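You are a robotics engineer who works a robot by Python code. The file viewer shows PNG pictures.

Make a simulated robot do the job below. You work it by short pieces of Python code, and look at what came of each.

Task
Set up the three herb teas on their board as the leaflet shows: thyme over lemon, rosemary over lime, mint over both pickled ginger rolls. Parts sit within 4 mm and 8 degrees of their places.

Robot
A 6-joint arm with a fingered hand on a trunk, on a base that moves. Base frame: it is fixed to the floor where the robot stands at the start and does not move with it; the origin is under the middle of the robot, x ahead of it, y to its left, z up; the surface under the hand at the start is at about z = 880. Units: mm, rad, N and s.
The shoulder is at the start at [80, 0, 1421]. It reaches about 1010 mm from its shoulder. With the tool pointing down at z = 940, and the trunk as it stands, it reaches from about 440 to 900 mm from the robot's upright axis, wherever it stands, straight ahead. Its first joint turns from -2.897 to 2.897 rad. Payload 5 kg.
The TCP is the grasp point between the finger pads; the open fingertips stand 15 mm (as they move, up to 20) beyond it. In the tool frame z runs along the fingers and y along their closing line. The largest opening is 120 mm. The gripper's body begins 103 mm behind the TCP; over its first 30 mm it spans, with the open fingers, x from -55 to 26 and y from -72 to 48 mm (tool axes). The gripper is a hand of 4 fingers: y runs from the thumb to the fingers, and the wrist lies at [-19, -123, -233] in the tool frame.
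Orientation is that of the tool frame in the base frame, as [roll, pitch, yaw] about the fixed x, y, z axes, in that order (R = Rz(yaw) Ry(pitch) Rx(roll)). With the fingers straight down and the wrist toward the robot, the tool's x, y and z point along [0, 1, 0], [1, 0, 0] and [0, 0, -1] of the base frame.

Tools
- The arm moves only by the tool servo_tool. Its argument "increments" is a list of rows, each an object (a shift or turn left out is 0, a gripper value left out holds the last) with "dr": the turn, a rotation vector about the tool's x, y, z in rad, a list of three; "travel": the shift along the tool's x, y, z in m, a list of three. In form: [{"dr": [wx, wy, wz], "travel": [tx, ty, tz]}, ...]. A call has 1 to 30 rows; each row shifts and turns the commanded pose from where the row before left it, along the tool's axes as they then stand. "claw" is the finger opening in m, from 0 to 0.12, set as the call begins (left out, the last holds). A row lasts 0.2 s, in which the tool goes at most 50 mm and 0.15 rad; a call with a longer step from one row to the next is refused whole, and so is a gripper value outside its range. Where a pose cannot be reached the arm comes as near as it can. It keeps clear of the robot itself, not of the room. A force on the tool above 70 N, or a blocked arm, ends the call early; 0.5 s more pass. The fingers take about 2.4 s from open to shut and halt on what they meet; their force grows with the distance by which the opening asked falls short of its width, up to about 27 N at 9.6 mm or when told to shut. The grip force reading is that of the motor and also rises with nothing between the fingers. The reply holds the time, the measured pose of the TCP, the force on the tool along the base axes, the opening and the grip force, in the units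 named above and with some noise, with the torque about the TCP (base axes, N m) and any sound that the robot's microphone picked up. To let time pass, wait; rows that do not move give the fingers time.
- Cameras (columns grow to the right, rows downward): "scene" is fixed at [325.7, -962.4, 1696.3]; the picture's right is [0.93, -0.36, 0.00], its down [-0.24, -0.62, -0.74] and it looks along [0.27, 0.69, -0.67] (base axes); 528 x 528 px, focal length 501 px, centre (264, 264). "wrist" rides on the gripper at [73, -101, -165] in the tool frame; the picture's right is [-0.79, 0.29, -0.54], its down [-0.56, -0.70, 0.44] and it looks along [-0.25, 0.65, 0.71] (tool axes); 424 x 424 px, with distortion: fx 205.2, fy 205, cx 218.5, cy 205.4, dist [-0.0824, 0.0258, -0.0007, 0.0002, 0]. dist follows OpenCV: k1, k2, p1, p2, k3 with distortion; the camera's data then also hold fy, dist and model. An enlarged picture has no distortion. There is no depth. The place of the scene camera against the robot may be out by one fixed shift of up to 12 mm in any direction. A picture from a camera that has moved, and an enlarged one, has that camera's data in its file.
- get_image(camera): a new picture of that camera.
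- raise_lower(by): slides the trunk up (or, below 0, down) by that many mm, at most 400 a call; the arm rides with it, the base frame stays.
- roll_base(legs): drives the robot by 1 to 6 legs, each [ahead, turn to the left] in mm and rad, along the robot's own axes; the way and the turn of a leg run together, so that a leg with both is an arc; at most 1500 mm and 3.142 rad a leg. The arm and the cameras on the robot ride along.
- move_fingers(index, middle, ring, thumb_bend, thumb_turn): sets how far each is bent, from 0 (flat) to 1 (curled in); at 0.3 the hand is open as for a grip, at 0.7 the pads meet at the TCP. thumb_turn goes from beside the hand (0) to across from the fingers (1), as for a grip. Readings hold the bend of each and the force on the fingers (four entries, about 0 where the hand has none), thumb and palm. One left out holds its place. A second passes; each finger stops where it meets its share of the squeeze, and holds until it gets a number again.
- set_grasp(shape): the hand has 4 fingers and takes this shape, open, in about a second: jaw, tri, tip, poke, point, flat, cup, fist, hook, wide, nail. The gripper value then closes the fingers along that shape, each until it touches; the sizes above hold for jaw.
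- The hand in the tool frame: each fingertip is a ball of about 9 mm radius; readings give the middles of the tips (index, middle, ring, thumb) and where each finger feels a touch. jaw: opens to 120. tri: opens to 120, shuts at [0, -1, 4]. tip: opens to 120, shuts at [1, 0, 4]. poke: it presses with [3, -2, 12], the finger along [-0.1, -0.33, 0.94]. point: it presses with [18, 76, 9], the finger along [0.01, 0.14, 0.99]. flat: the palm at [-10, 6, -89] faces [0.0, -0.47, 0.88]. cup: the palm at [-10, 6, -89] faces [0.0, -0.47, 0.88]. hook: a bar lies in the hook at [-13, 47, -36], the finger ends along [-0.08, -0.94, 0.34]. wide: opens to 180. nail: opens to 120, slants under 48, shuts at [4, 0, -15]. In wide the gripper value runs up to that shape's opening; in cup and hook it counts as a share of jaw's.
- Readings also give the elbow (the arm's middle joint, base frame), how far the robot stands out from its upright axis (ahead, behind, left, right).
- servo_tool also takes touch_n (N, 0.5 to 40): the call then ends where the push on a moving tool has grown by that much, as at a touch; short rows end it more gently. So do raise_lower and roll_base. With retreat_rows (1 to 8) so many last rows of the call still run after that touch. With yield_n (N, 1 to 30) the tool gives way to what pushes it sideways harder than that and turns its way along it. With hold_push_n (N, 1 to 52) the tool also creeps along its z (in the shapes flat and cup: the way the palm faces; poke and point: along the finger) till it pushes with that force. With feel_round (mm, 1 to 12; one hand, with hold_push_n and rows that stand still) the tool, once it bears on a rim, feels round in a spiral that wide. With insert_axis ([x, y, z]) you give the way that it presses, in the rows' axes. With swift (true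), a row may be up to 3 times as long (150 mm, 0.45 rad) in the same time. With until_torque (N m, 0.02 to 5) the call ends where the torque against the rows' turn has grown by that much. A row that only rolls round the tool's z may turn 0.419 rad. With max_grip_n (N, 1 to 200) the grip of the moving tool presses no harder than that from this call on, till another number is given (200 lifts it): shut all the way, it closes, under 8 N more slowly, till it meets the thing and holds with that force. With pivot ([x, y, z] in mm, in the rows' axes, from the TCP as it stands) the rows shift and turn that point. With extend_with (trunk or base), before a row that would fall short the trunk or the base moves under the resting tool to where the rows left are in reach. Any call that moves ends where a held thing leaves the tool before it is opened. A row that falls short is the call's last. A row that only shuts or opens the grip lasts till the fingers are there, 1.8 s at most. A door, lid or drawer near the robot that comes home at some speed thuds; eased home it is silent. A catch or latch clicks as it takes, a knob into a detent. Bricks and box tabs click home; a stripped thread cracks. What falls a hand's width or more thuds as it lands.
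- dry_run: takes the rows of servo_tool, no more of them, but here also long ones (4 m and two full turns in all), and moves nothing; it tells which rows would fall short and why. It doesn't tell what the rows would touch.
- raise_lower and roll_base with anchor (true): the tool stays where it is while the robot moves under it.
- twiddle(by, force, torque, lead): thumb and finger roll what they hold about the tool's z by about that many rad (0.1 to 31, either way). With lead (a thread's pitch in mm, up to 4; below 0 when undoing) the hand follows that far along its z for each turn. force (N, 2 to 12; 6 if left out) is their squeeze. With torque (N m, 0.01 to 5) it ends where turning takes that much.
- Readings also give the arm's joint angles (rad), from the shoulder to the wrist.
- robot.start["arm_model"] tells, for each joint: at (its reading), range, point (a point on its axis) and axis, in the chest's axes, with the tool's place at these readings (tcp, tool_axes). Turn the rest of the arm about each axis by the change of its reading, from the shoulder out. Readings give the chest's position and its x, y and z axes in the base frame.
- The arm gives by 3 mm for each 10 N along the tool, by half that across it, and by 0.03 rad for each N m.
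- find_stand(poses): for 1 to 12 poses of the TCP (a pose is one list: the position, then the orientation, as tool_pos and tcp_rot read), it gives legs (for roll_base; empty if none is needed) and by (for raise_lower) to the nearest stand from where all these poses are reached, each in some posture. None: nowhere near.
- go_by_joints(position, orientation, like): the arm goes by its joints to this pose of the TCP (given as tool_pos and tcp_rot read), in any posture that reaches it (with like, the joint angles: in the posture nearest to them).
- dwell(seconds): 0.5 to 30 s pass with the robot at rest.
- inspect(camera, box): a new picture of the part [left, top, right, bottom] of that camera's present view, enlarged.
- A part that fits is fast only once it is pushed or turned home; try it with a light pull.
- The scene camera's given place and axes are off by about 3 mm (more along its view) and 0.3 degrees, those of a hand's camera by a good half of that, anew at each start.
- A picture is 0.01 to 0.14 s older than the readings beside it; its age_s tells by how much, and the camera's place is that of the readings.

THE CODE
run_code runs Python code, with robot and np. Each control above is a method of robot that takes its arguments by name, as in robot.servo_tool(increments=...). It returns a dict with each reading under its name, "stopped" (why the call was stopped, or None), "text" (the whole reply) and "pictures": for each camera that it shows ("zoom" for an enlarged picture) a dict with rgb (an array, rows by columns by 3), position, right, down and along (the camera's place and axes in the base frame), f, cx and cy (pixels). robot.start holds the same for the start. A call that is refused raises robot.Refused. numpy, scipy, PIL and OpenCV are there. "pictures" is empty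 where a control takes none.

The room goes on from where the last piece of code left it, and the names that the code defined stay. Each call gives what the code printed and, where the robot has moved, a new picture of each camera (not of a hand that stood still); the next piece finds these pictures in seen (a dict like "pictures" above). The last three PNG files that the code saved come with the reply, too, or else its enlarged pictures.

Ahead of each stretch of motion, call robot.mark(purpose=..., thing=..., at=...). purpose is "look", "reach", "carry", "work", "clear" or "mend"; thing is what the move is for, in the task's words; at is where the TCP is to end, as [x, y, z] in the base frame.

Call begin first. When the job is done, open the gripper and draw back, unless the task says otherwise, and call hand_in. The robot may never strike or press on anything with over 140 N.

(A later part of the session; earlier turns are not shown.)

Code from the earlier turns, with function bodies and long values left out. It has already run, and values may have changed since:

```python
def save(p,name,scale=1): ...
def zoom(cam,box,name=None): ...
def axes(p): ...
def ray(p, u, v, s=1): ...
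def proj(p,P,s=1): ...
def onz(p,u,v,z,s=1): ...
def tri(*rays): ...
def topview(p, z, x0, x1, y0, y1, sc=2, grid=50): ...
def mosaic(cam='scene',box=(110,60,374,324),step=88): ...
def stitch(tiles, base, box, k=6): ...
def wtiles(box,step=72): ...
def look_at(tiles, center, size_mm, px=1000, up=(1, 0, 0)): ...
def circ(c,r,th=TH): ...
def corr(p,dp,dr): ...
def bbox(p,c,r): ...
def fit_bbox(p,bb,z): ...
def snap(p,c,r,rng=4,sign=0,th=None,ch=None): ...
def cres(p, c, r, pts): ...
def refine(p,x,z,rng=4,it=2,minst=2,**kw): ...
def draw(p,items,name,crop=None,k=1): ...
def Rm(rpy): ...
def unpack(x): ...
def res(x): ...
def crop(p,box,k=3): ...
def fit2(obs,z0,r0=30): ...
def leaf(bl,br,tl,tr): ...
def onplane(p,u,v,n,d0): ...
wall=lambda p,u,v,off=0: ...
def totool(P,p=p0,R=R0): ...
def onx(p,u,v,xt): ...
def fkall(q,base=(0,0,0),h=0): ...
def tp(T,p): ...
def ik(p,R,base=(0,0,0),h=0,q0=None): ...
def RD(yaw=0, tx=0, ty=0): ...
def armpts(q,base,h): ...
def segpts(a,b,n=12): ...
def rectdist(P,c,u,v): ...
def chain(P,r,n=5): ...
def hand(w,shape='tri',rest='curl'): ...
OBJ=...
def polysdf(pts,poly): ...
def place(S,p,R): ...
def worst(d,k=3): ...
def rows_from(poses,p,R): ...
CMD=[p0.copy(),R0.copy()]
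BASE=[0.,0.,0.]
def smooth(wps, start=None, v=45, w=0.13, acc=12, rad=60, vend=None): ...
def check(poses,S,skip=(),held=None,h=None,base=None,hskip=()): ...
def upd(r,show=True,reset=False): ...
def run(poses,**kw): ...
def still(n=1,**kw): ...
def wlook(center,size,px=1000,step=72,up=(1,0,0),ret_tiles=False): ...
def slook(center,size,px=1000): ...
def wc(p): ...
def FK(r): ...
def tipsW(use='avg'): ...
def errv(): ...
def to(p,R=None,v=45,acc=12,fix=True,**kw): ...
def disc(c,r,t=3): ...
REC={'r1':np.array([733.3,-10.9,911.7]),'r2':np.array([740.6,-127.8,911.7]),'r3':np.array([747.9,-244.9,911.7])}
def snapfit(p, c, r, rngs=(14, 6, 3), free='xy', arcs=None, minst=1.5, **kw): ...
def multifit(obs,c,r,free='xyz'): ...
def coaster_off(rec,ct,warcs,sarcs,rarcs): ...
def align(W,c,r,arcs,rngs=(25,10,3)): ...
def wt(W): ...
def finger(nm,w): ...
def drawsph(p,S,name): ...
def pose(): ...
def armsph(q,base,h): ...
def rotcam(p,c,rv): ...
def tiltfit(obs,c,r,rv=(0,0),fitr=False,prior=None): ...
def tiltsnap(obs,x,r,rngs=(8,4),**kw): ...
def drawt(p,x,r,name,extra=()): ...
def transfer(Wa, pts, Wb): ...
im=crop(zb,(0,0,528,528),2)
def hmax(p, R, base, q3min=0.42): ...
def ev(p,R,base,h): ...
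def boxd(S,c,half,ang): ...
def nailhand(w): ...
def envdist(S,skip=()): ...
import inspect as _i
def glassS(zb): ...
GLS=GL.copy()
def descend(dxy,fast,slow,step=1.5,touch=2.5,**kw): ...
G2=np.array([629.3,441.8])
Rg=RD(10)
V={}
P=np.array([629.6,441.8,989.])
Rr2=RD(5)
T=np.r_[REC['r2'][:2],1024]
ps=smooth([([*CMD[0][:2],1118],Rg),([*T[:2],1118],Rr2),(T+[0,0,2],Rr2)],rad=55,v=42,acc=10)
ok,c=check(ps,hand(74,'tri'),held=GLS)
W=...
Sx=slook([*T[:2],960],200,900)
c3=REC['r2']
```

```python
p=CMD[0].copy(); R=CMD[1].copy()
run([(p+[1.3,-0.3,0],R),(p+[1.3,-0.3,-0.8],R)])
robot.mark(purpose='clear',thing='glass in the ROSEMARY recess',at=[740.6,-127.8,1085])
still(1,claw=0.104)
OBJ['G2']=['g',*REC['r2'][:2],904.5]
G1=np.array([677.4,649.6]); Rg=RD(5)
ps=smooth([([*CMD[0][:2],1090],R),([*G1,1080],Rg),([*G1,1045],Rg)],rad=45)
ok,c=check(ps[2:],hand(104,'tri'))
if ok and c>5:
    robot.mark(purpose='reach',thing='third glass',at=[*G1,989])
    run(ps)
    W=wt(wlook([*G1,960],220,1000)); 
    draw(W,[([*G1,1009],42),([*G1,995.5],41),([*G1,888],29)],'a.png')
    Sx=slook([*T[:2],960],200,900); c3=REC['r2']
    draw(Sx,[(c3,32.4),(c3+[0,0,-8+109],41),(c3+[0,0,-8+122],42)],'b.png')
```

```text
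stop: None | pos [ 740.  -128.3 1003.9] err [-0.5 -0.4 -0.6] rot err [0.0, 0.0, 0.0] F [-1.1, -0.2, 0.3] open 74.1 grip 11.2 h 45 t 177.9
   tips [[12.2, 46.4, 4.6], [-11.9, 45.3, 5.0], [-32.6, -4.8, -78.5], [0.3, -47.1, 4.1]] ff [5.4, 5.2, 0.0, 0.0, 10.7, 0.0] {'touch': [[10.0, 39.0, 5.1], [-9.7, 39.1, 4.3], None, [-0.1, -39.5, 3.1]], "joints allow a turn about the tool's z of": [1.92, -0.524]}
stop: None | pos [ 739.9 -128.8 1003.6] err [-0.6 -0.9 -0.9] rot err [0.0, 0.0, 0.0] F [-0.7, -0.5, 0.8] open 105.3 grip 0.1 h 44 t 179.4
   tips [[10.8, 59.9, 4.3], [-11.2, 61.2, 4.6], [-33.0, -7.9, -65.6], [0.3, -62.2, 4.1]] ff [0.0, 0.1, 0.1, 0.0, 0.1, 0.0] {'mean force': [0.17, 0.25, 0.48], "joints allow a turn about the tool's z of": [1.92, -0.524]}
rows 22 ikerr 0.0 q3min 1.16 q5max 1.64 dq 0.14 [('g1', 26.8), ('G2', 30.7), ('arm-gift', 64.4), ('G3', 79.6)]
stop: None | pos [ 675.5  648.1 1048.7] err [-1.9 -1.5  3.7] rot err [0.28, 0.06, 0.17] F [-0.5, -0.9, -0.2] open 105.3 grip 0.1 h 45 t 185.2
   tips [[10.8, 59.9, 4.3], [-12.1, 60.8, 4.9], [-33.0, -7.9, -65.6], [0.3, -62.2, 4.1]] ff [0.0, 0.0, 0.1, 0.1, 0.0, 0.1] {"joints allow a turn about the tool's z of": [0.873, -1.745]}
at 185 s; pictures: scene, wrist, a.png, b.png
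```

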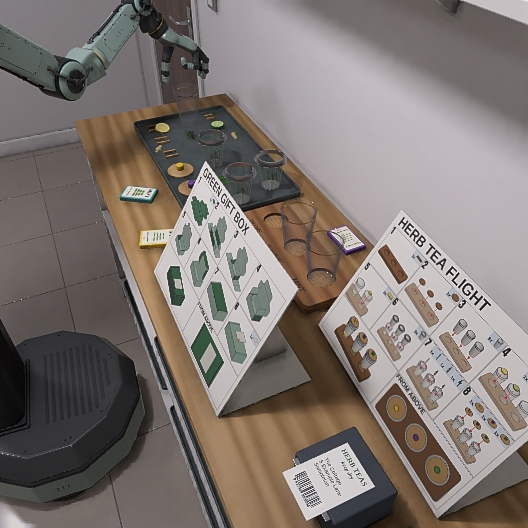

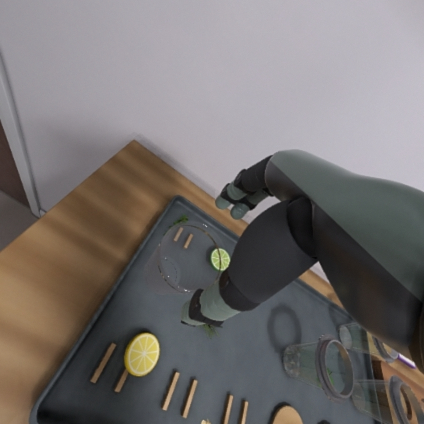

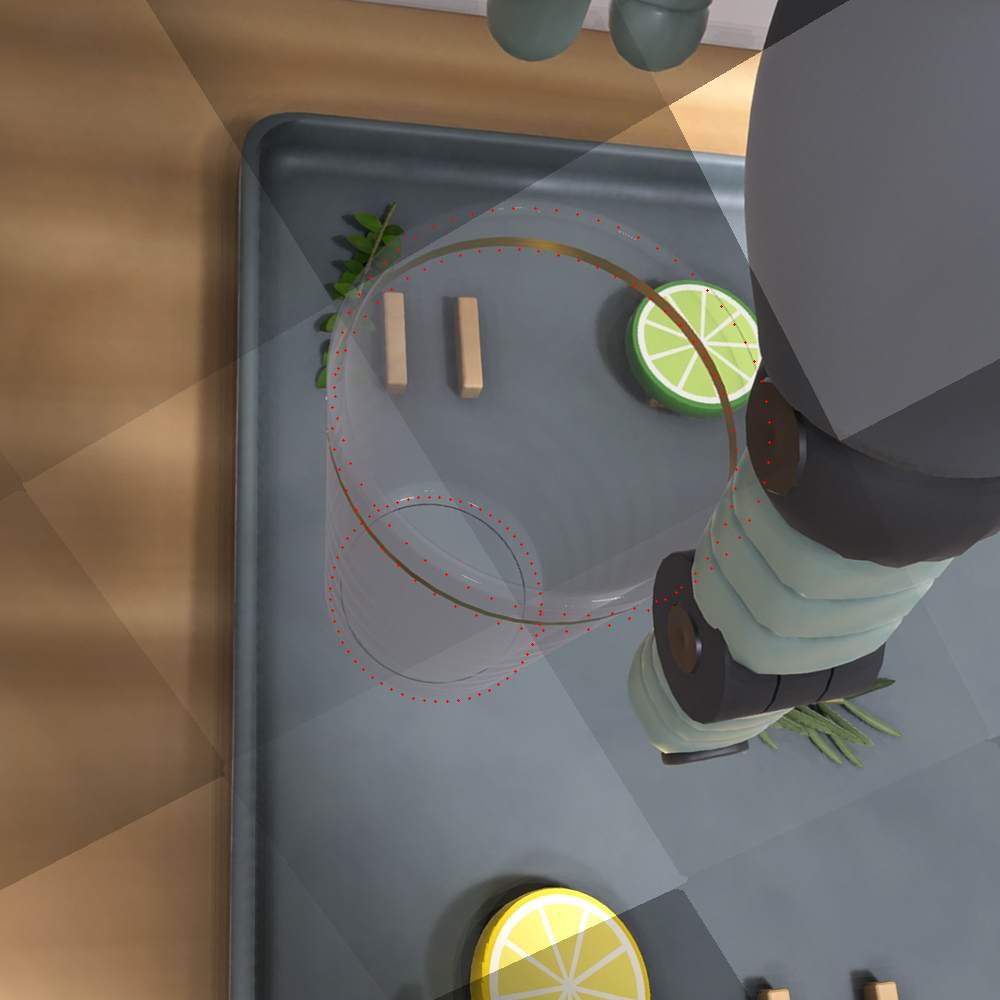

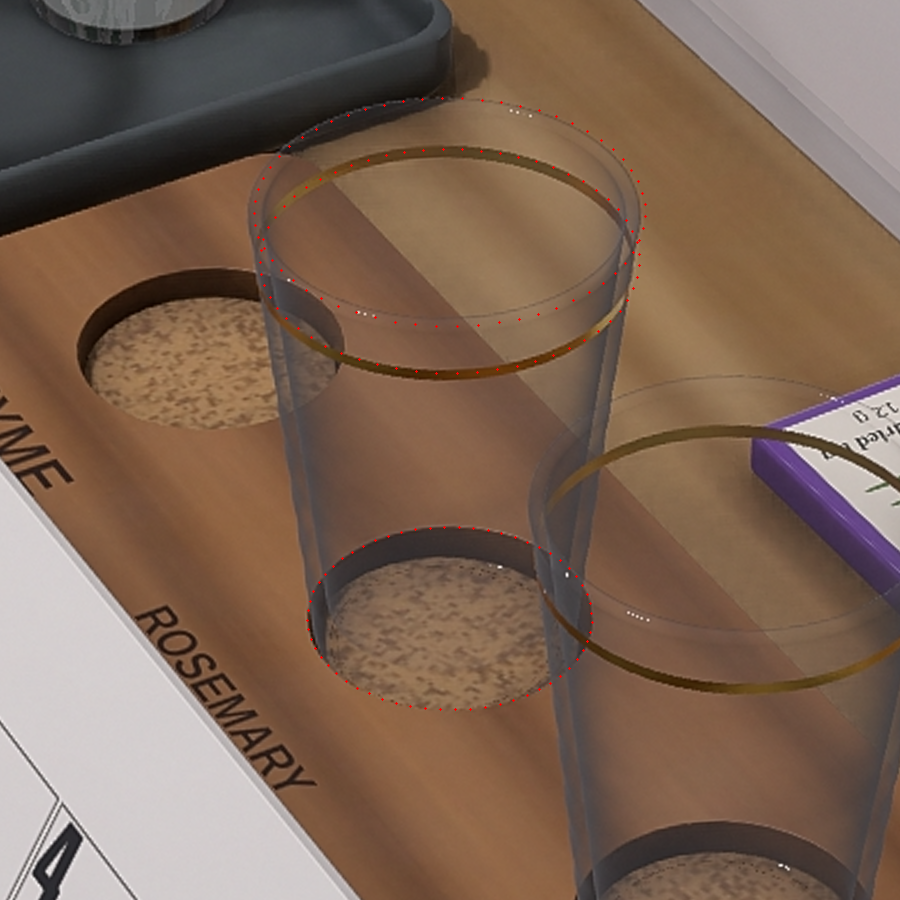

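```python
V['thyme']=[]
for nm,c,s in [('lemon',[576.5,617.2,900],110),('lime',[755.6,571.5,900],100),('thyme',[766,672,890],130)]:
    V[nm].append(wt(wlook(c,s,800)))
P=np.array([677.9,650.2,989.])
ps=smooth([(P-errv()*[1,0.5,0.8],Rg)],v=30)
print(check(ps,hand(104,'tri'),skip=('g1',)))
run(ps)
r=still(1,claw=0.06,max_grip_n=12)
V['lemon'].append(wt(wlook([576.5,617.2,900],110,800)))
if 70<r['opening']<77 and min(r['finger forces'][:2])>3:
    del OBJ['g1']
    Rr1=RD(-20); T=np.r_[REC['r1'][:2],1024]
    ps=smooth([([*CMD[0][:2],1118],Rg),([*T[:2],1118],Rr1),(T+[-0.5,0,0],Rr1)],rad=55,v=42,acc=10)
    ok,c=check(ps,hand(74,'tri'),held=GLS)
    if ok and c>5:
        robot.mark(purpose='carry',thing='glass to the THYME recess',at=[*T[:2],1005])
        run(ps)
        W=wt(wlook([*T[:2],950],200,1000)); 
        p,R=W['tool']
        draw(W,[(REC['r1'],32.4),(p+R@[0,0,103],29),(p+R@[0,0,-4],41)],'a.png')
        Sx=slook([*T[:2],960],200,900); draw(Sx,[(REC['r1'],32.4),(p+R@[0,0,101],29),(p+R@[0,0,-6],41)],'b.png')
```

```text
rows 5 ikerr 0.0 q3min 1.06 q5max 1.39 dq 0.05 [('wall', 120.9), ('arm-g1', 181.3), ('shelf', 209.7), ('arm-shelf', 217.7)]
(np.True_, np.float64(120.94053025028609))
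stop: None | pos [678.5 648.8 989.8] err [-1.3 -2.2  3.8] rot err [0.35, -0.0, 0.17] F [-0.2, 0.0, -0.2] open 105.3 grip 0.1 h 45 t 186.6
   tips [[10.8, 59.9, 4.3], [-12.1, 60.8, 4.9], [-33.0, -7.9, -65.6], [0.3, -62.2, 4.1]] ff [0.0, 0.1, 0.0, 0.0, 0.0, 0.0] {"joints allow a turn about the tool's z of": [0.698, -1.571]}
stop: None | pos [678.4 649.  989.5] err [-1.4 -2.   3.5] rot err [0.34, 0.01, 0.28] F [-0.8, 0.2, -0.8] open 75.7 grip 12.4 h 45 t 188.1
   tips [[12.6, 46.3, 5.5], [-12.2, 45.5, 4.9], [-32.8, -8.0, -70.7], [-0.2, -47.6, 4.8]] ff [5.0, 5.1, 0.0, 0.0, 10.8, 0.0] {'mean force': [-0.17, 0.2, 0.04], 'touch': [[10.3, 39.5, 5.0], [-9.5, 39.0, 3.9], None, [-0.8, -39.2, 3.5]], "joints allow a turn about the tool's z of": [0.698, -1.571]}
rows 26 ikerr 0.0 q3min 1.08 q5max 1.73 dq 0.09 [('held-board', 6.2), ('held-iA', 26.4), ('held-iB', 26.4), ('held-iC', 31.3)]
stop: None | pos [ 732.7  -10.4 1021.8] err [-0.1  0.5 -2.2] rot err [0.32, 0.22, 0.02] F [0.4, 0.0, -2.8] open 72.8 grip 11.7 h 45 t 193.7
   tips [[12.0, 44.3, 4.9], [-12.2, 45.5, 4.9], [-33.4, -4.7, -77.6], [-0.2, -47.6, 4.8]] ff [5.4, 5.5, 0.0, 0.0, 10.4, 0.0] {'touch': [[9.1, 38.5, 4.1], [-9.7, 39.4, 4.1], None, [-0.4, -39.5, 2.8]], "joints allow a turn about the tool's z of": [1.745, -1.571]}
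at 194 s; pictures: scene, wrist, a.png, b.png
```

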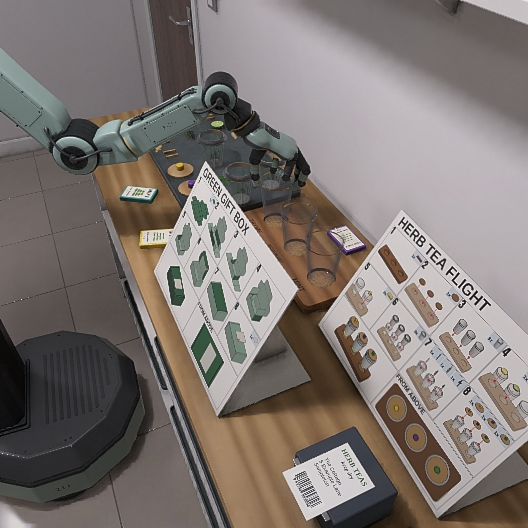

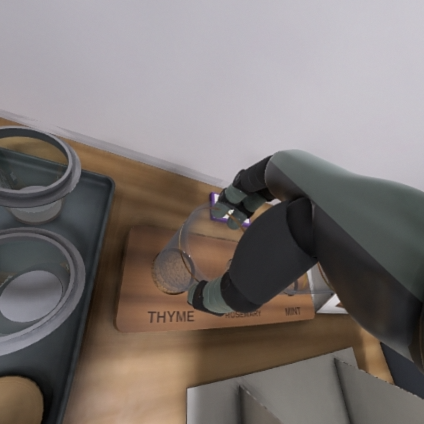

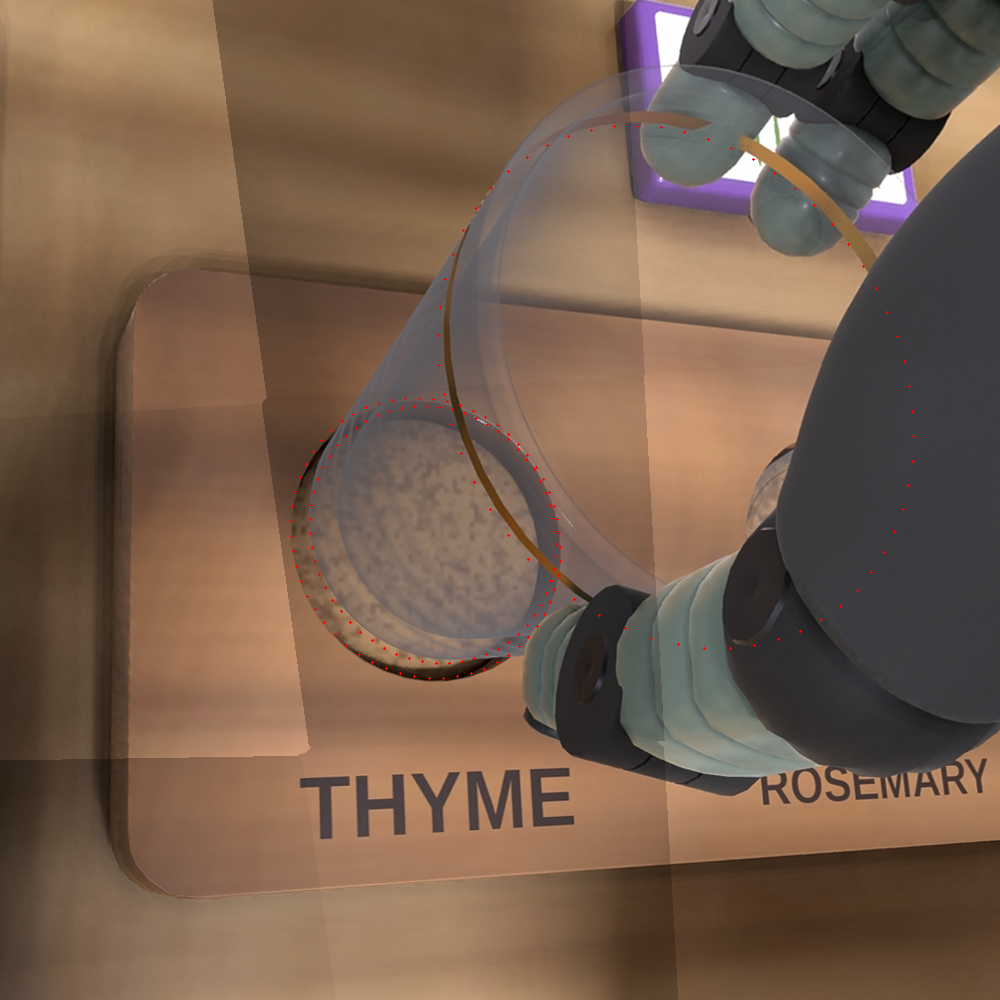

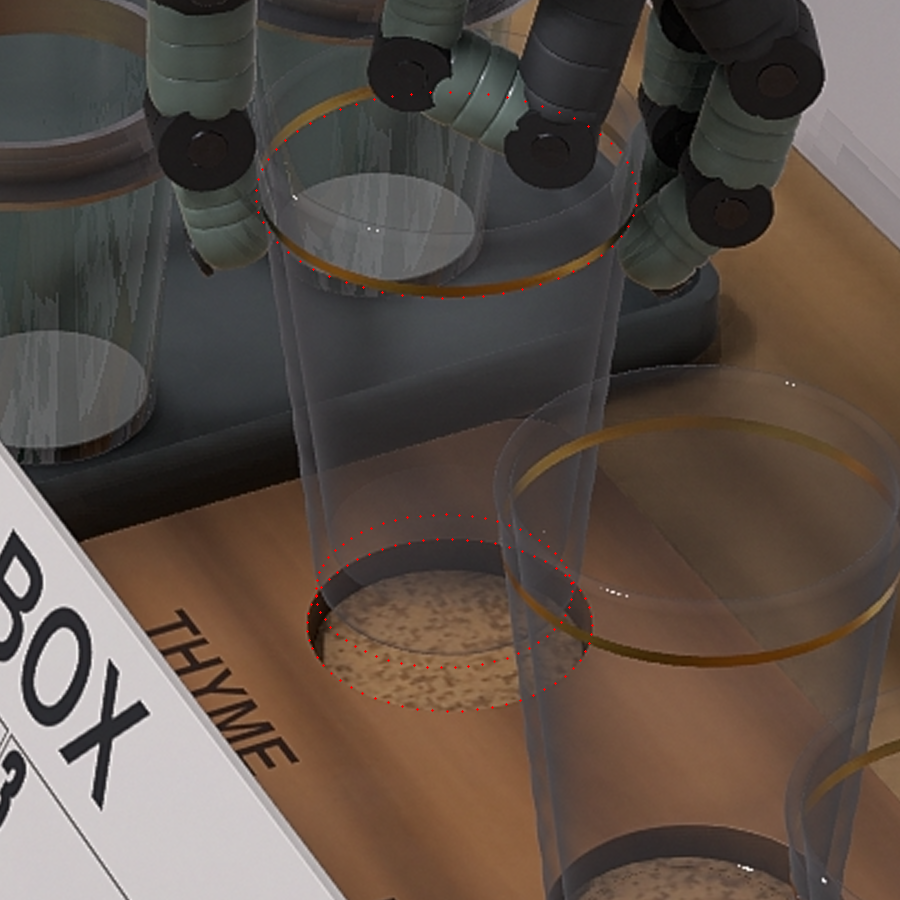

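```python
r=descend([0.7,-0.3],14,12)
Sx=slook([*T[:2],960],200,900); c3=REC['r1']
draw(Sx,[(c3,32.4),(c3+[0,0,-8+109],41),(c3+[0,0,-8+122],42)],'a.png')
save(V['lemon'][1],'b.png'); save(V['lemon'][3],'c.png')
```

```text
stop: stopped in row 9: the force on the tool changed by as much as was asked; the commanded pose now lies on the row's line, as far along as the tool got | pos [ 735.6  -10.6 1004.8] err [0. 0. 0.] rot err [0.0, 0.0, 0.0] F [0.5, -0.3, -1.7] open 72.8 grip 12.5 h 44 t 196.0
   tips [[12.0, 44.3, 4.9], [-12.2, 45.5, 4.9], [-33.4, -4.7, -77.6], [-0.2, -47.6, 4.8]] ff [5.4, 5.6, 0.0, 0.0, 10.7, 0.0] {'touch': [[10.4, 38.8, 4.4], [-9.7, 39.8, 3.9], None, [-0.4, -39.7, 2.7]], "joints allow a turn about the tool's z of": [1.745, -1.396], 'stopped in row 9': "the force on the tool changed by as much as was asked; the commanded pose now lies on the row's line, as far along as the tool got"}
at 196 s; pictures: scene, wrist, a.png, b.png, c.png
```

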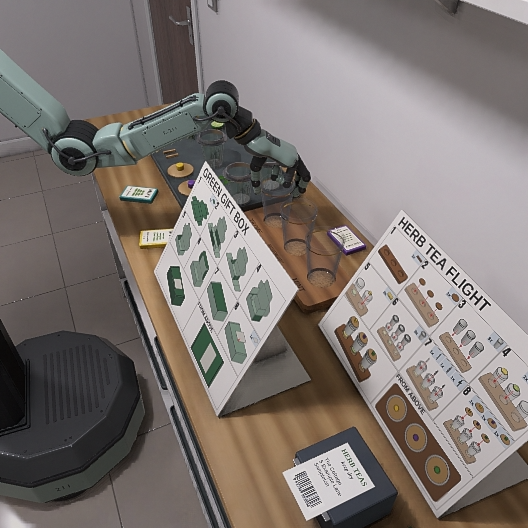

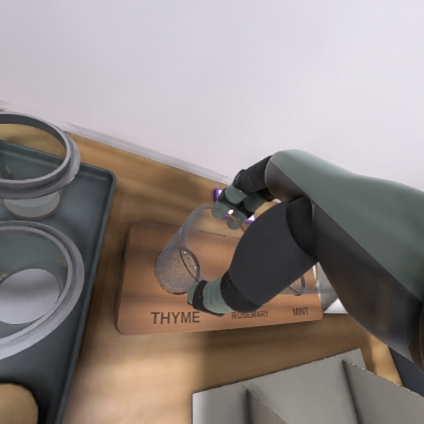

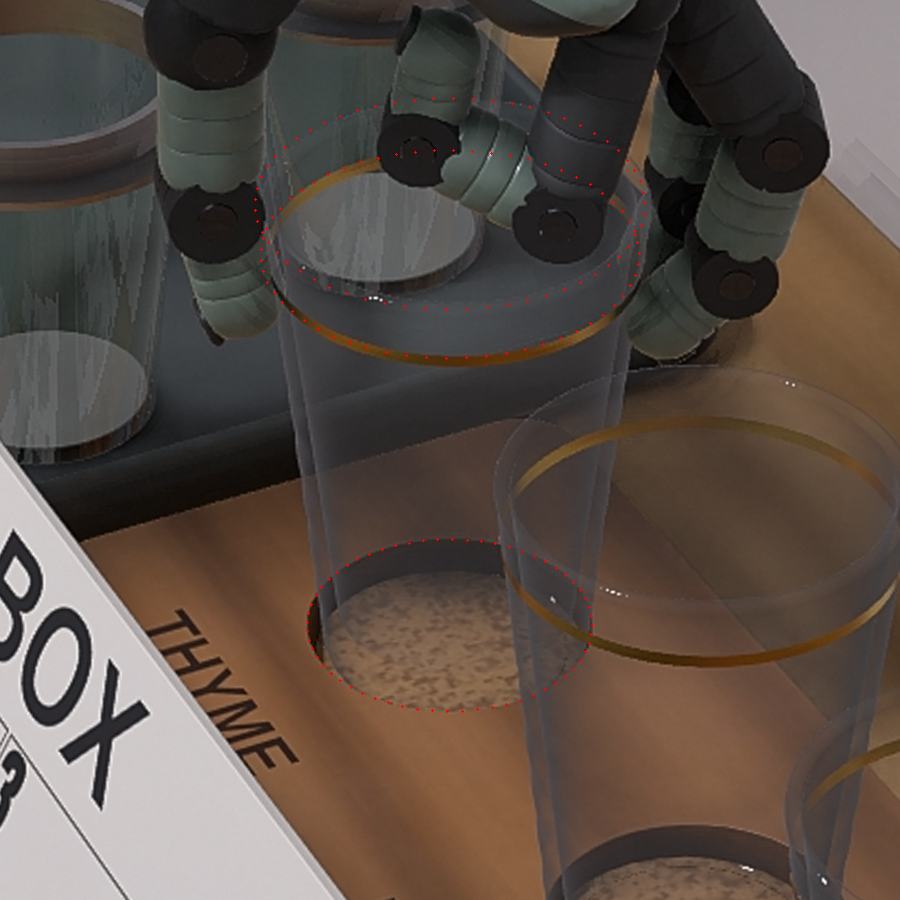

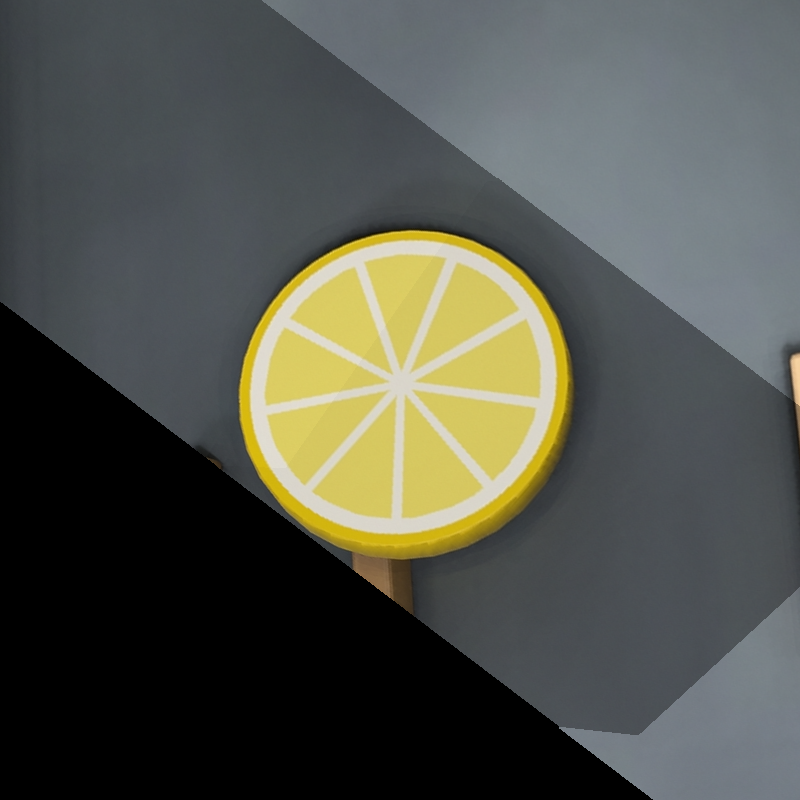

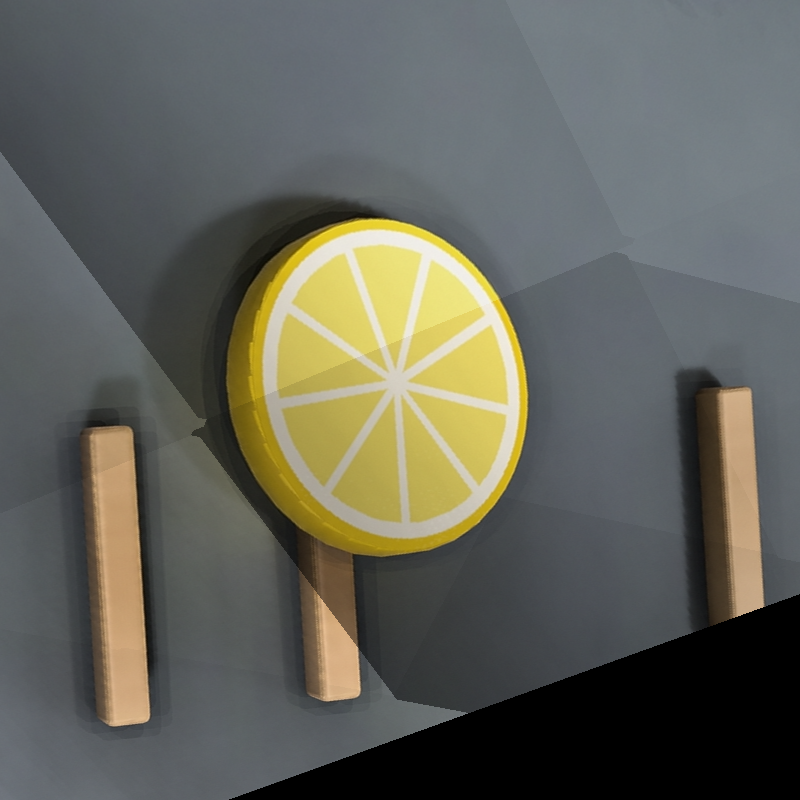

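```python
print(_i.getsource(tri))
A1=[(401,383),(361,263),(451,260),(524,316),(538,402),(488,486),(397,519),(310,490),(268,410),(288,323)]
A2=[(396,382),(352,251),(427,260),(487,320),(507,408),(477,490),(407,523),(327,490),(283,403),(291,308)]
def tri2(obs):
    M=np.zeros((3,3)); b=np.zeros(3)
    for p,uv in obs:
        d=ray(p,*uv); d=d/np.linalg.norm(d); Pm=np.eye(3)-np.outer(d,d); M+=Pm; b+=Pm@np.array(p['position'])
    x=np.linalg.solve(M,b); e=[np.linalg.norm(np.cross(x-np.array(p['position']),ray(p,*uv)/np.linalg.norm(ray(p,*uv)))) for p,uv in obs]
    return x,max(e)
X=[tri2([(V['lemon'][1],a),(V['lemon'][3],b)]) for a,b in zip(A1,A2)]
for x,e in X: print(x,round(e,2))
X=np.array([x for x,e in X]); cL=X[1:].mean(0); u,s,vt=np.linalg.svd(X-cL); nL=vt[2]*np.sign(vt[2][2]); print(cL,nL.round(3).tolist(),np.degrees(np.arccos(nL[2])),np.linalg.norm(X[1:]-cL,axis=1))
im=np.hstack([V['lime'][i]['rgb'] for i in (1,2)]); save(im,'a.png')
```

```text
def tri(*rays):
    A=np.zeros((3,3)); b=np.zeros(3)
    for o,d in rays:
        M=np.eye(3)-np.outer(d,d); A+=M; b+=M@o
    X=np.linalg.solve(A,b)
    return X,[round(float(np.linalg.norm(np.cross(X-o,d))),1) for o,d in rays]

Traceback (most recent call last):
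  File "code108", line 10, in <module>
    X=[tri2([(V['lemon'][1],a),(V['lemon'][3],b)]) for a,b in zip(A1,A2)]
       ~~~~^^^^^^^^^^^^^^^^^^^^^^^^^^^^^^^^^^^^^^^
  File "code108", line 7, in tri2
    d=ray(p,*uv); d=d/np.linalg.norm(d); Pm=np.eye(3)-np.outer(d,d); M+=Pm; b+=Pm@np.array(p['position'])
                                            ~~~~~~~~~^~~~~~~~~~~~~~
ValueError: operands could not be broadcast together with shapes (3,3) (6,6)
at 196 s; pictures: none, as the robot has not moved
```

```python
def tri2(obs):
    x,e=tri(*[ray(p,*uv) for p,uv in obs]); return x,max(e)
X=[tri2([(V['lemon'][1],a),(V['lemon'][3],b)]) for a,b in zip(A1,A2)]
for x,e in X: print(x,round(e,2))
X=np.array([x for x,e in X]); cL=X[1:].mean(0); u,s,vt=np.linalg.svd(X-cL); nL=vt[2]*np.sign(vt[2][2]); print(cL,nL.round(3).tolist(),np.degrees(np.arccos(nL[2])),np.linalg.norm(X[1:]-cL,axis=1))
im=np.hstack([V['lime'][i]['rgb'] for i in (1,2)]); save(im,'a.png')
```

```text
[578.2 617.5 902.3] 0.5
[596.  623.8 902.1] 0.4
[595.6 611.6 898.7] 0.2
[587.3 601.6 896.4] 0.5
[574.8 599.1 897.9] 0.5
[563.3 605.1 901.3] 0.6
[559.  616.9 905. ] 0.5
[563.6 629.  907.1] 0.6
[575.  635.3 907.8] 0.5
[587.7 633.5 905.5] 0.5
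[578.  617.3 902.4] [0.126, -0.263, 0.956] 16.981728511615483 [19.1 18.9 19.2 19.  19.2 19.2 19.1 19.  19.1]
at 196 s; pictures: a.png
```

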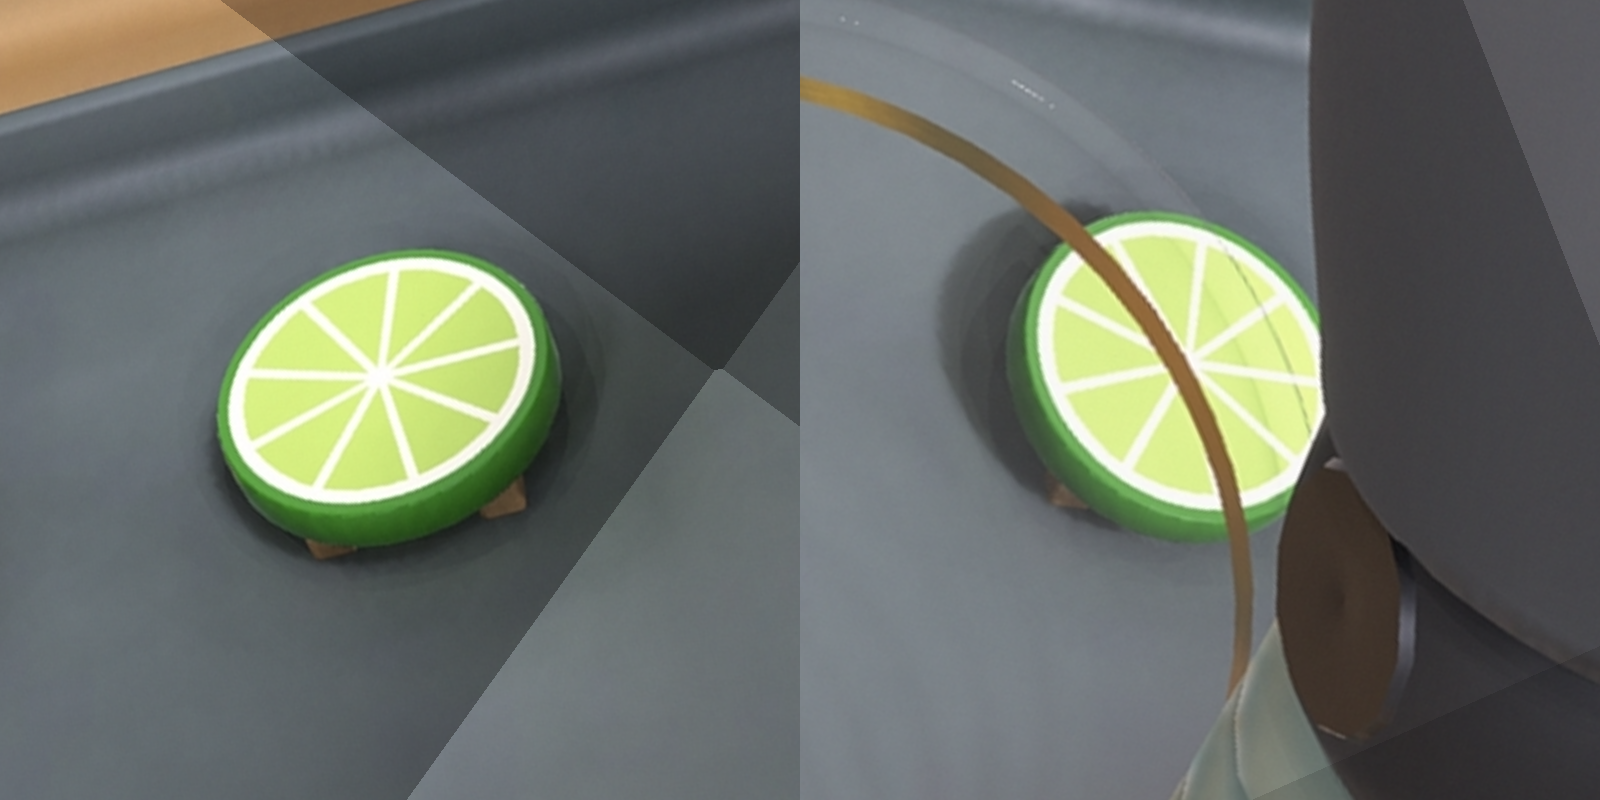

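```python
def Rn(n,yaw):
    z=-np.array(n,float); z/=np.linalg.norm(z); y=np.array([np.cos(np.radians(yaw)),np.sin(np.radians(yaw)),0]); y[2]=-(y[:2]@z[:2])/z[2]; y/=np.linalg.norm(y); return np.c_[np.cross(y,z),y,z]
B1=[(378,376),(393,272),(476,284),(518,343),(494,419),(416,477),(318,486),(254,447),(249,373),(303,307)]
B2=[(386,366),(403,244),(482,298),(None),(490,463),(None),(328,466),(262,389),(260,298),(315,247)]
X=[tri2([(V['lime'][1],a),(V['lime'][2],b)]) for a,b in zip(B1,B2) if b is not None]
for x,e in X: print(x,round(e,2))
for h in [44,20,0,-20]:
    print(h,'lemon',[ (y,ev(cL+nL*2,Rn(nL,y),BASE,h)) for y in (16,26,36,46)])
    print(h,'lime',[ (y,ev([756,571.5,906],RD(y),BASE,h)) for y in (-15,0,15,30,45)])
    print(h,'gin2',[ (y,ev([787,487,890],RD(y),BASE,h)) for y in (-15,0,15,30,45)])
    print(h,'gin1',[ (y,ev([534,488,890],RD(y),BASE,h)) for y in (-44,-30,0,46,136)])
```

```text
[757.  574.5 903.2] 0.1
[774.9 572.5 903.3] 0.2
[769.5 561.4 903.4] 0.2
[746.9 560.  902.3] 0.1
[741.4 582.1 902.9] 0.1
[750.2 590.8 902.5] 0.2
[762.4 591.7 903.2] 0.2
[771.5 584.5 903.5] 0.0
44 lemon [(16, '1.44/-1.13/248'), (26, '1.43/-1.08/242'), (36, '1.40/-1.06/238'), (46, '1.35/-1.07/235')]
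44 lime [(-15, '0.39/-0.97/89'), (0, '0.65/-0.94/91'), (15, '0.74/-0.88/84'), (30, '0.72/-0.85/76'), (45, '0.59/-0.84/71')]
44 gin2 [(-15, '0.55/-0.95/63'), (0, '0.70/-0.89/65'), (15, '0.74/-0.84/58'), (30, '0.68/-0.82/50'), (45, '0.48/-0.81/45')]
44 gin1 [(-44, '1.47/-1.73/319'), (-30, '1.57/-1.61/317'), (0, '1.73/-1.34/318'), (46, '1.73/-1.24/298'), (136, '1.04/-1.86/214')]
20 lemon [(16, '1.50/-1.19/248'), (26, '1.49/-1.15/242'), (36, '1.46/-1.12/238'), (46, '1.41/-1.13/235')]
20 lime [(-15, '0.58/-1.08/89'), (0, '0.77/-1.02/91'), (15, '0.83/-0.97/84'), (30, '0.82/-0.94/76'), (45, '0.72/-0.94/71')]
20 gin2 [(-15, '0.69/-1.04/63'), (0, '0.81/-0.98/65'), (15, '0.84/-0.93/58'), (30, '0.79/-0.91/50'), (45, '0.64/-0.92/45')]
20 gin1 [(-44, '1.52/-1.79/319'), (-30, '1.63/-1.66/317'), (0, '1.78/-1.40/318'), (46, '1.78/-1.31/298'), (136, '1.11/-1.92/214')]
0 lemon [(16, '1.54/-1.25/248'), (26, '1.53/-1.20/242'), (36, '1.51/-1.18/238'), (46, '1.46/-1.18/235')]
0 lime [(-15, '0.69/-1.15/89'), (0, '0.84/-1.09/91'), (15, '0.90/-1.03/84'), (30, '0.89/-1.00/76'), (45, '0.80/-1.00/71')]
0 gin2 [(-15, '0.78/-1.11/63'), (0, '0.89/-1.04/65'), (15, '0.91/-0.99/58'), (30, '0.87/-0.98/50'), (45, '0.74/-0.99/45')]
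0 gin1 [(-44, '1.57/-1.83/319'), (-30, '1.67/-1.70/317'), (0, '1.83/-1.46/318'), (46, '1.83/-1.37/298'), (136, '1.17/-1.97/214')]
-20 lemon [(16, '1.58/-1.30/248'), (26, '1.58/-1.25/242'), (36, '1.55/-1.23/238'), (46, '1.51/-1.23/235')]
-20 lime [(-15, '0.76/-1.21/89'), (0, '0.90/-1.14/91'), (15, '0.96/-1.09/84'), (30, '0.95/-1.06/76'), (45, '0.86/-1.06/71')]
-20 gin2 [(-15, '0.85/-1.17/63'), (0, '0.95/-1.10/65'), (15, '0.97/-1.05/58'), (30, '0.93/-1.04/50'), (45, '0.81/-1.06/45')]
-20 gin1 [(-44, '1.61/-1.87/319'), (-30, '1.71/-1.75/317'), (0, '1.87/-1.51/318'), (46, '1.87/-1.42/298'), (136, 'X')]
at 196 s; pictures: none, as the robot has not moved
```

```python
p=CMD[0].copy(); R=CMD[1].copy()
run([(p+[-1.2,0,0],R),(p+[-1.2,0,-0.8],R)])
robot.mark(purpose='clear',thing='glass in the THYME recess',at=[733.3,-10.9,1075])
still(1,claw=0.104)
OBJ['G1']=['g',*REC['r1'][:2],904.5]
RL=Rn(nL,36); mL=cL-4*nL
pgL=mL+nL*(4.5+2.0)       # ball centres 2 mm over the slice's mid-plane
hov=pgL+nL*30
ps=smooth([([*CMD[0][:2],1075],R),([640,330,1050],Rn(nL*[.5,.5,1],15)),(pgL+nL*90,RL),(hov,RL)],rad=50)
ok,c=check(ps[2:],hand(104,'tri'))
if ok and c>5:
    robot.mark(purpose='reach',thing='lemon slice',at=pgL.round().tolist())
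    run(ps[:5]); run(ps[5:],claw=0.060)
    W=wt(wlook(cL,130,900)); V['lemon'].append(W); save(W,'a.png')
    Sx=slook([*T[:2],960],200,900); c3=REC['r1']
    draw(Sx,[(c3,32.4),(c3+[0,0,-8+109],41),(c3+[0,0,-8+122],42)],'b.png')
    print(proj(W,cL))
```

```text
stop: None | pos [ 734.5  -11.6 1004.8] err [ 0.1 -1.   0.8] rot err [-0.04, -0.11, -0.0] F [-0.7, 0.1, -1.8] open 72.8 grip 12.2 h 44 t 196.5
   tips [[12.0, 44.3, 4.9], [-12.2, 45.5, 4.9], [-33.4, -4.7, -77.6], [-0.2, -47.6, 4.8]] ff [5.4, 5.6, 0.0, 0.0, 10.6, 0.0] {'touch': [[9.1, 38.9, 3.8], [-9.4, 39.6, 4.0], None, [0.3, -39.9, 3.0]], "joints allow a turn about the tool's z of": [1.745, -1.571]}
stop: None | pos [ 733.1  -11.2 1002.9] err [-1.3 -0.6 -1.1] rot err [0.11, -0.04, 0.0] F [0.1, -0.9, -0.6] open 104.6 grip 0.1 h 44 t 198.2
   tips [[12.1, 60.9, 5.0], [-12.0, 60.6, 4.4], [-32.7, -9.8, -66.5], [0.0, -62.5, 4.2]] ff [0.0, 0.1, 0.0, 0.1, 0.1, 0.0] {'mean force': [0.15, -0.06, -0.3], "joints allow a turn about the tool's z of": [1.745, -1.571]}
rows 19 ikerr 0.0 q3min 1.48 q5max 1.66 dq 0.14 [('G1', 25.4), ('iA', 39.1), ('G2', 56.3), ('iC', 59.4)]
stop: None | pos [ 710.3   62.1 1071.4] err [-3.4 -2.   1.9] rot err [0.25, -0.03, -0.22] F [-0.1, -0.2, 1.0] open 104.6 grip 0.1 h 44 t 199.8
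   tips [[12.1, 60.9, 5.0], [-12.0, 60.6, 4.4], [-32.7, -9.8, -66.5], [0.0, -62.5, 4.2]] ff [0.1, 0.0, 0.1, 0.1, 0.1, 0.0] {"joints allow a turn about the tool's z of": [1.396, -1.92]}
stop: None | pos [578.6 609.9 933.2] err [-3.5  1.1 -0.3] rot err [-0.1, -0.14, 0.23] F [0.3, 1.3, -0.4] open 60.2 grip 0.0 h 45 t 203.5
   tips [[10.6, 39.1, 4.6], [-11.3, 39.0, 5.7], [-32.6, -7.7, -65.8], [0.3, -40.0, 2.8]] ff [0.0, 0.1, 0.0, 0.0, 0.0, 0.0] {"joints allow a turn about the tool's z of": [2.269, -1.396]}
[[471.  451.2]]
at 204 s; pictures: scene, wrist, a.png, b.png
```

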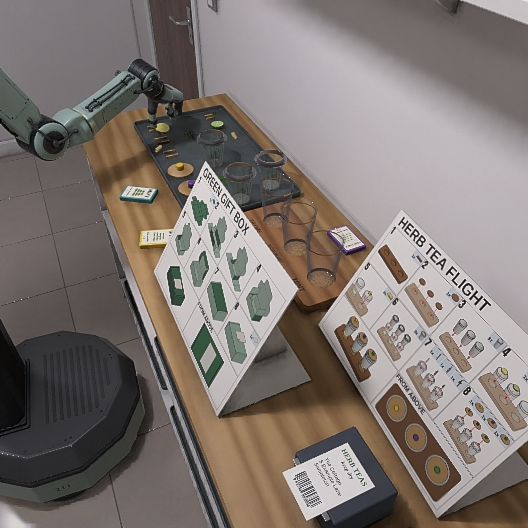

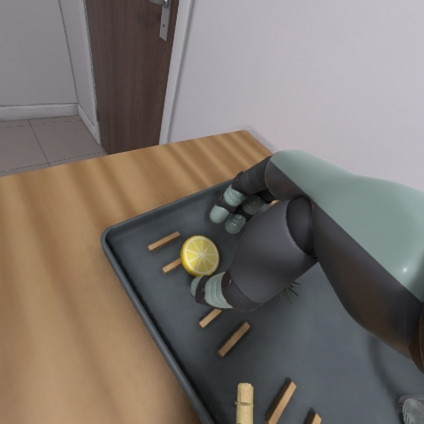

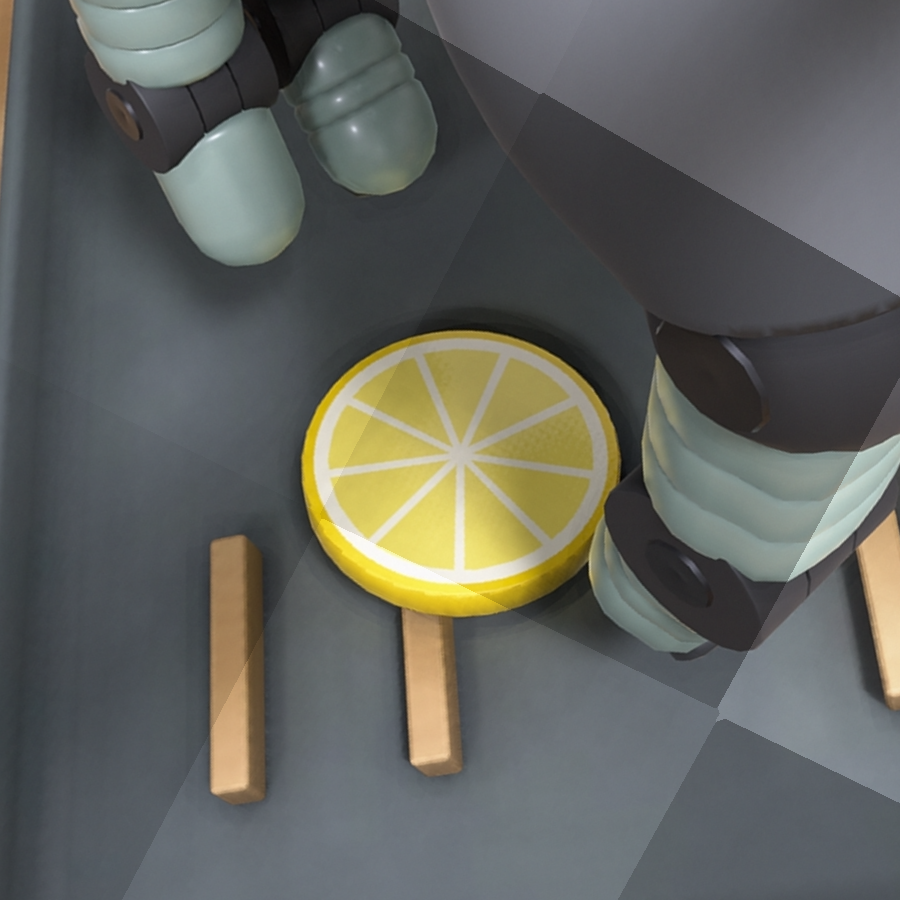

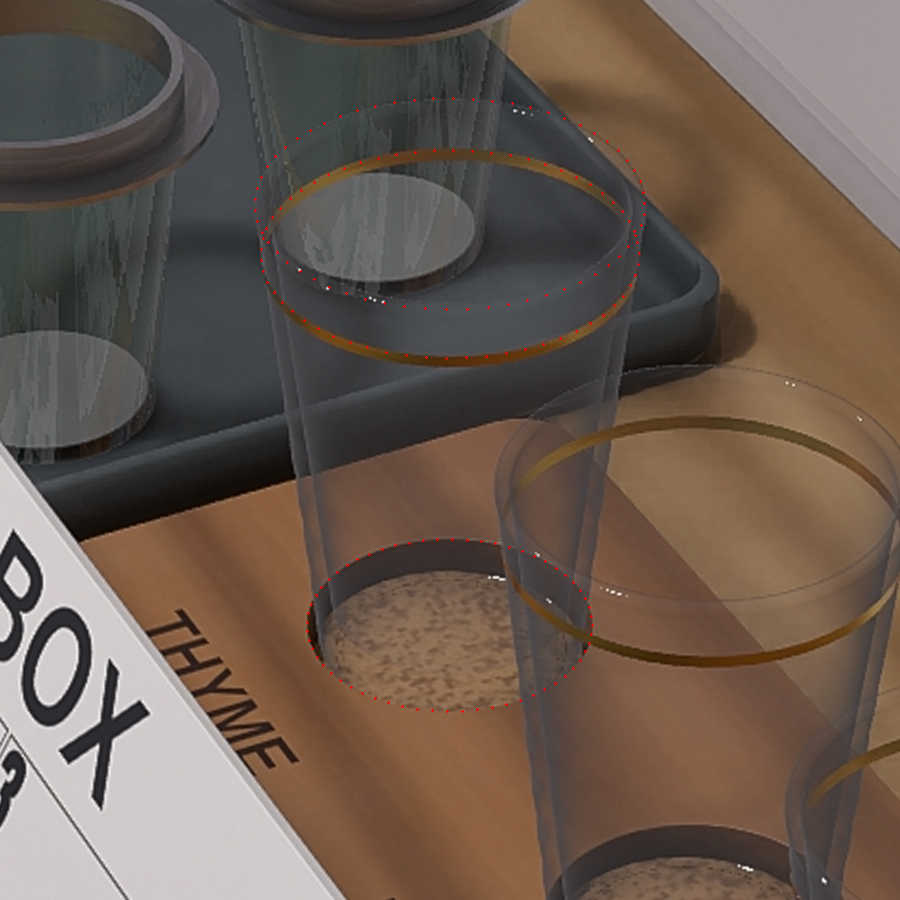

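```python
A3=[(459,456),(419,356),(503,356),(569,403),(590,473),(549,540),(460,568),(377,540),(330,473),(353,402)]
X=[tri2([(W,a),(V['lemon'][3],b),(V['lemon'][1],c)]) for a,b,c in zip(A3,A2,A1)]
Xp=np.array([x for x,e in X]); print(Xp.mean(0),max(e for x,e in X))
o,d=ray(W,459,456); c2=o+d*((Xp.mean(0)-o)@nL)/(d@nL); print(c2,totool(c2,*W['tool']))
cL2=c2; pgL=cL2-4*nL+nL*(4.5+2.0)
e=errv(); p1=pgL+nL*5-e
ps=smooth([(p1,RL)],v=12,acc=8)+[(p1-nL*1.5*(i+1),RL) for i in range(5)]
r=run(ps,touch_n=2.5)
print(totool(cL2,np.array(r['tool_pos']),Rm(r['tcp_rot'])),tipsW())
W=wt(wlook(cL,130,900)); save(W,'a.png')
```

```text
[577.9 617.9 902.7] 1.4
[577.2 618.9 903.1] [-0.8  2.5 31.4]
stop: None | pos [578.3 617.2 905.8] err [-2.4 -0.6  2.4] rot err [-0.0, -0.27, 0.24] F [0.4, 0.3, -0.5] open 60.2 grip 0.2 h 45 t 205.8
   tips [[10.6, 39.1, 4.6], [-11.3, 39.0, 5.7], [-32.6, -7.7, -65.8], [0.3, -40.0, 2.8]] ff [0.0, 0.0, 0.1, 0.0, 0.1, 0.1] {"joints allow a turn about the tool's z of": [2.094, -1.396]}
[ 1.2 -0.1  3.2] [[603.1 649.6 906.7]
 [615.6 633.1 899.4]
 [599.1 570.5 959.1]
 [545.6 594.6 900.8]]
at 206 s; pictures: scene, wrist, a.png
```

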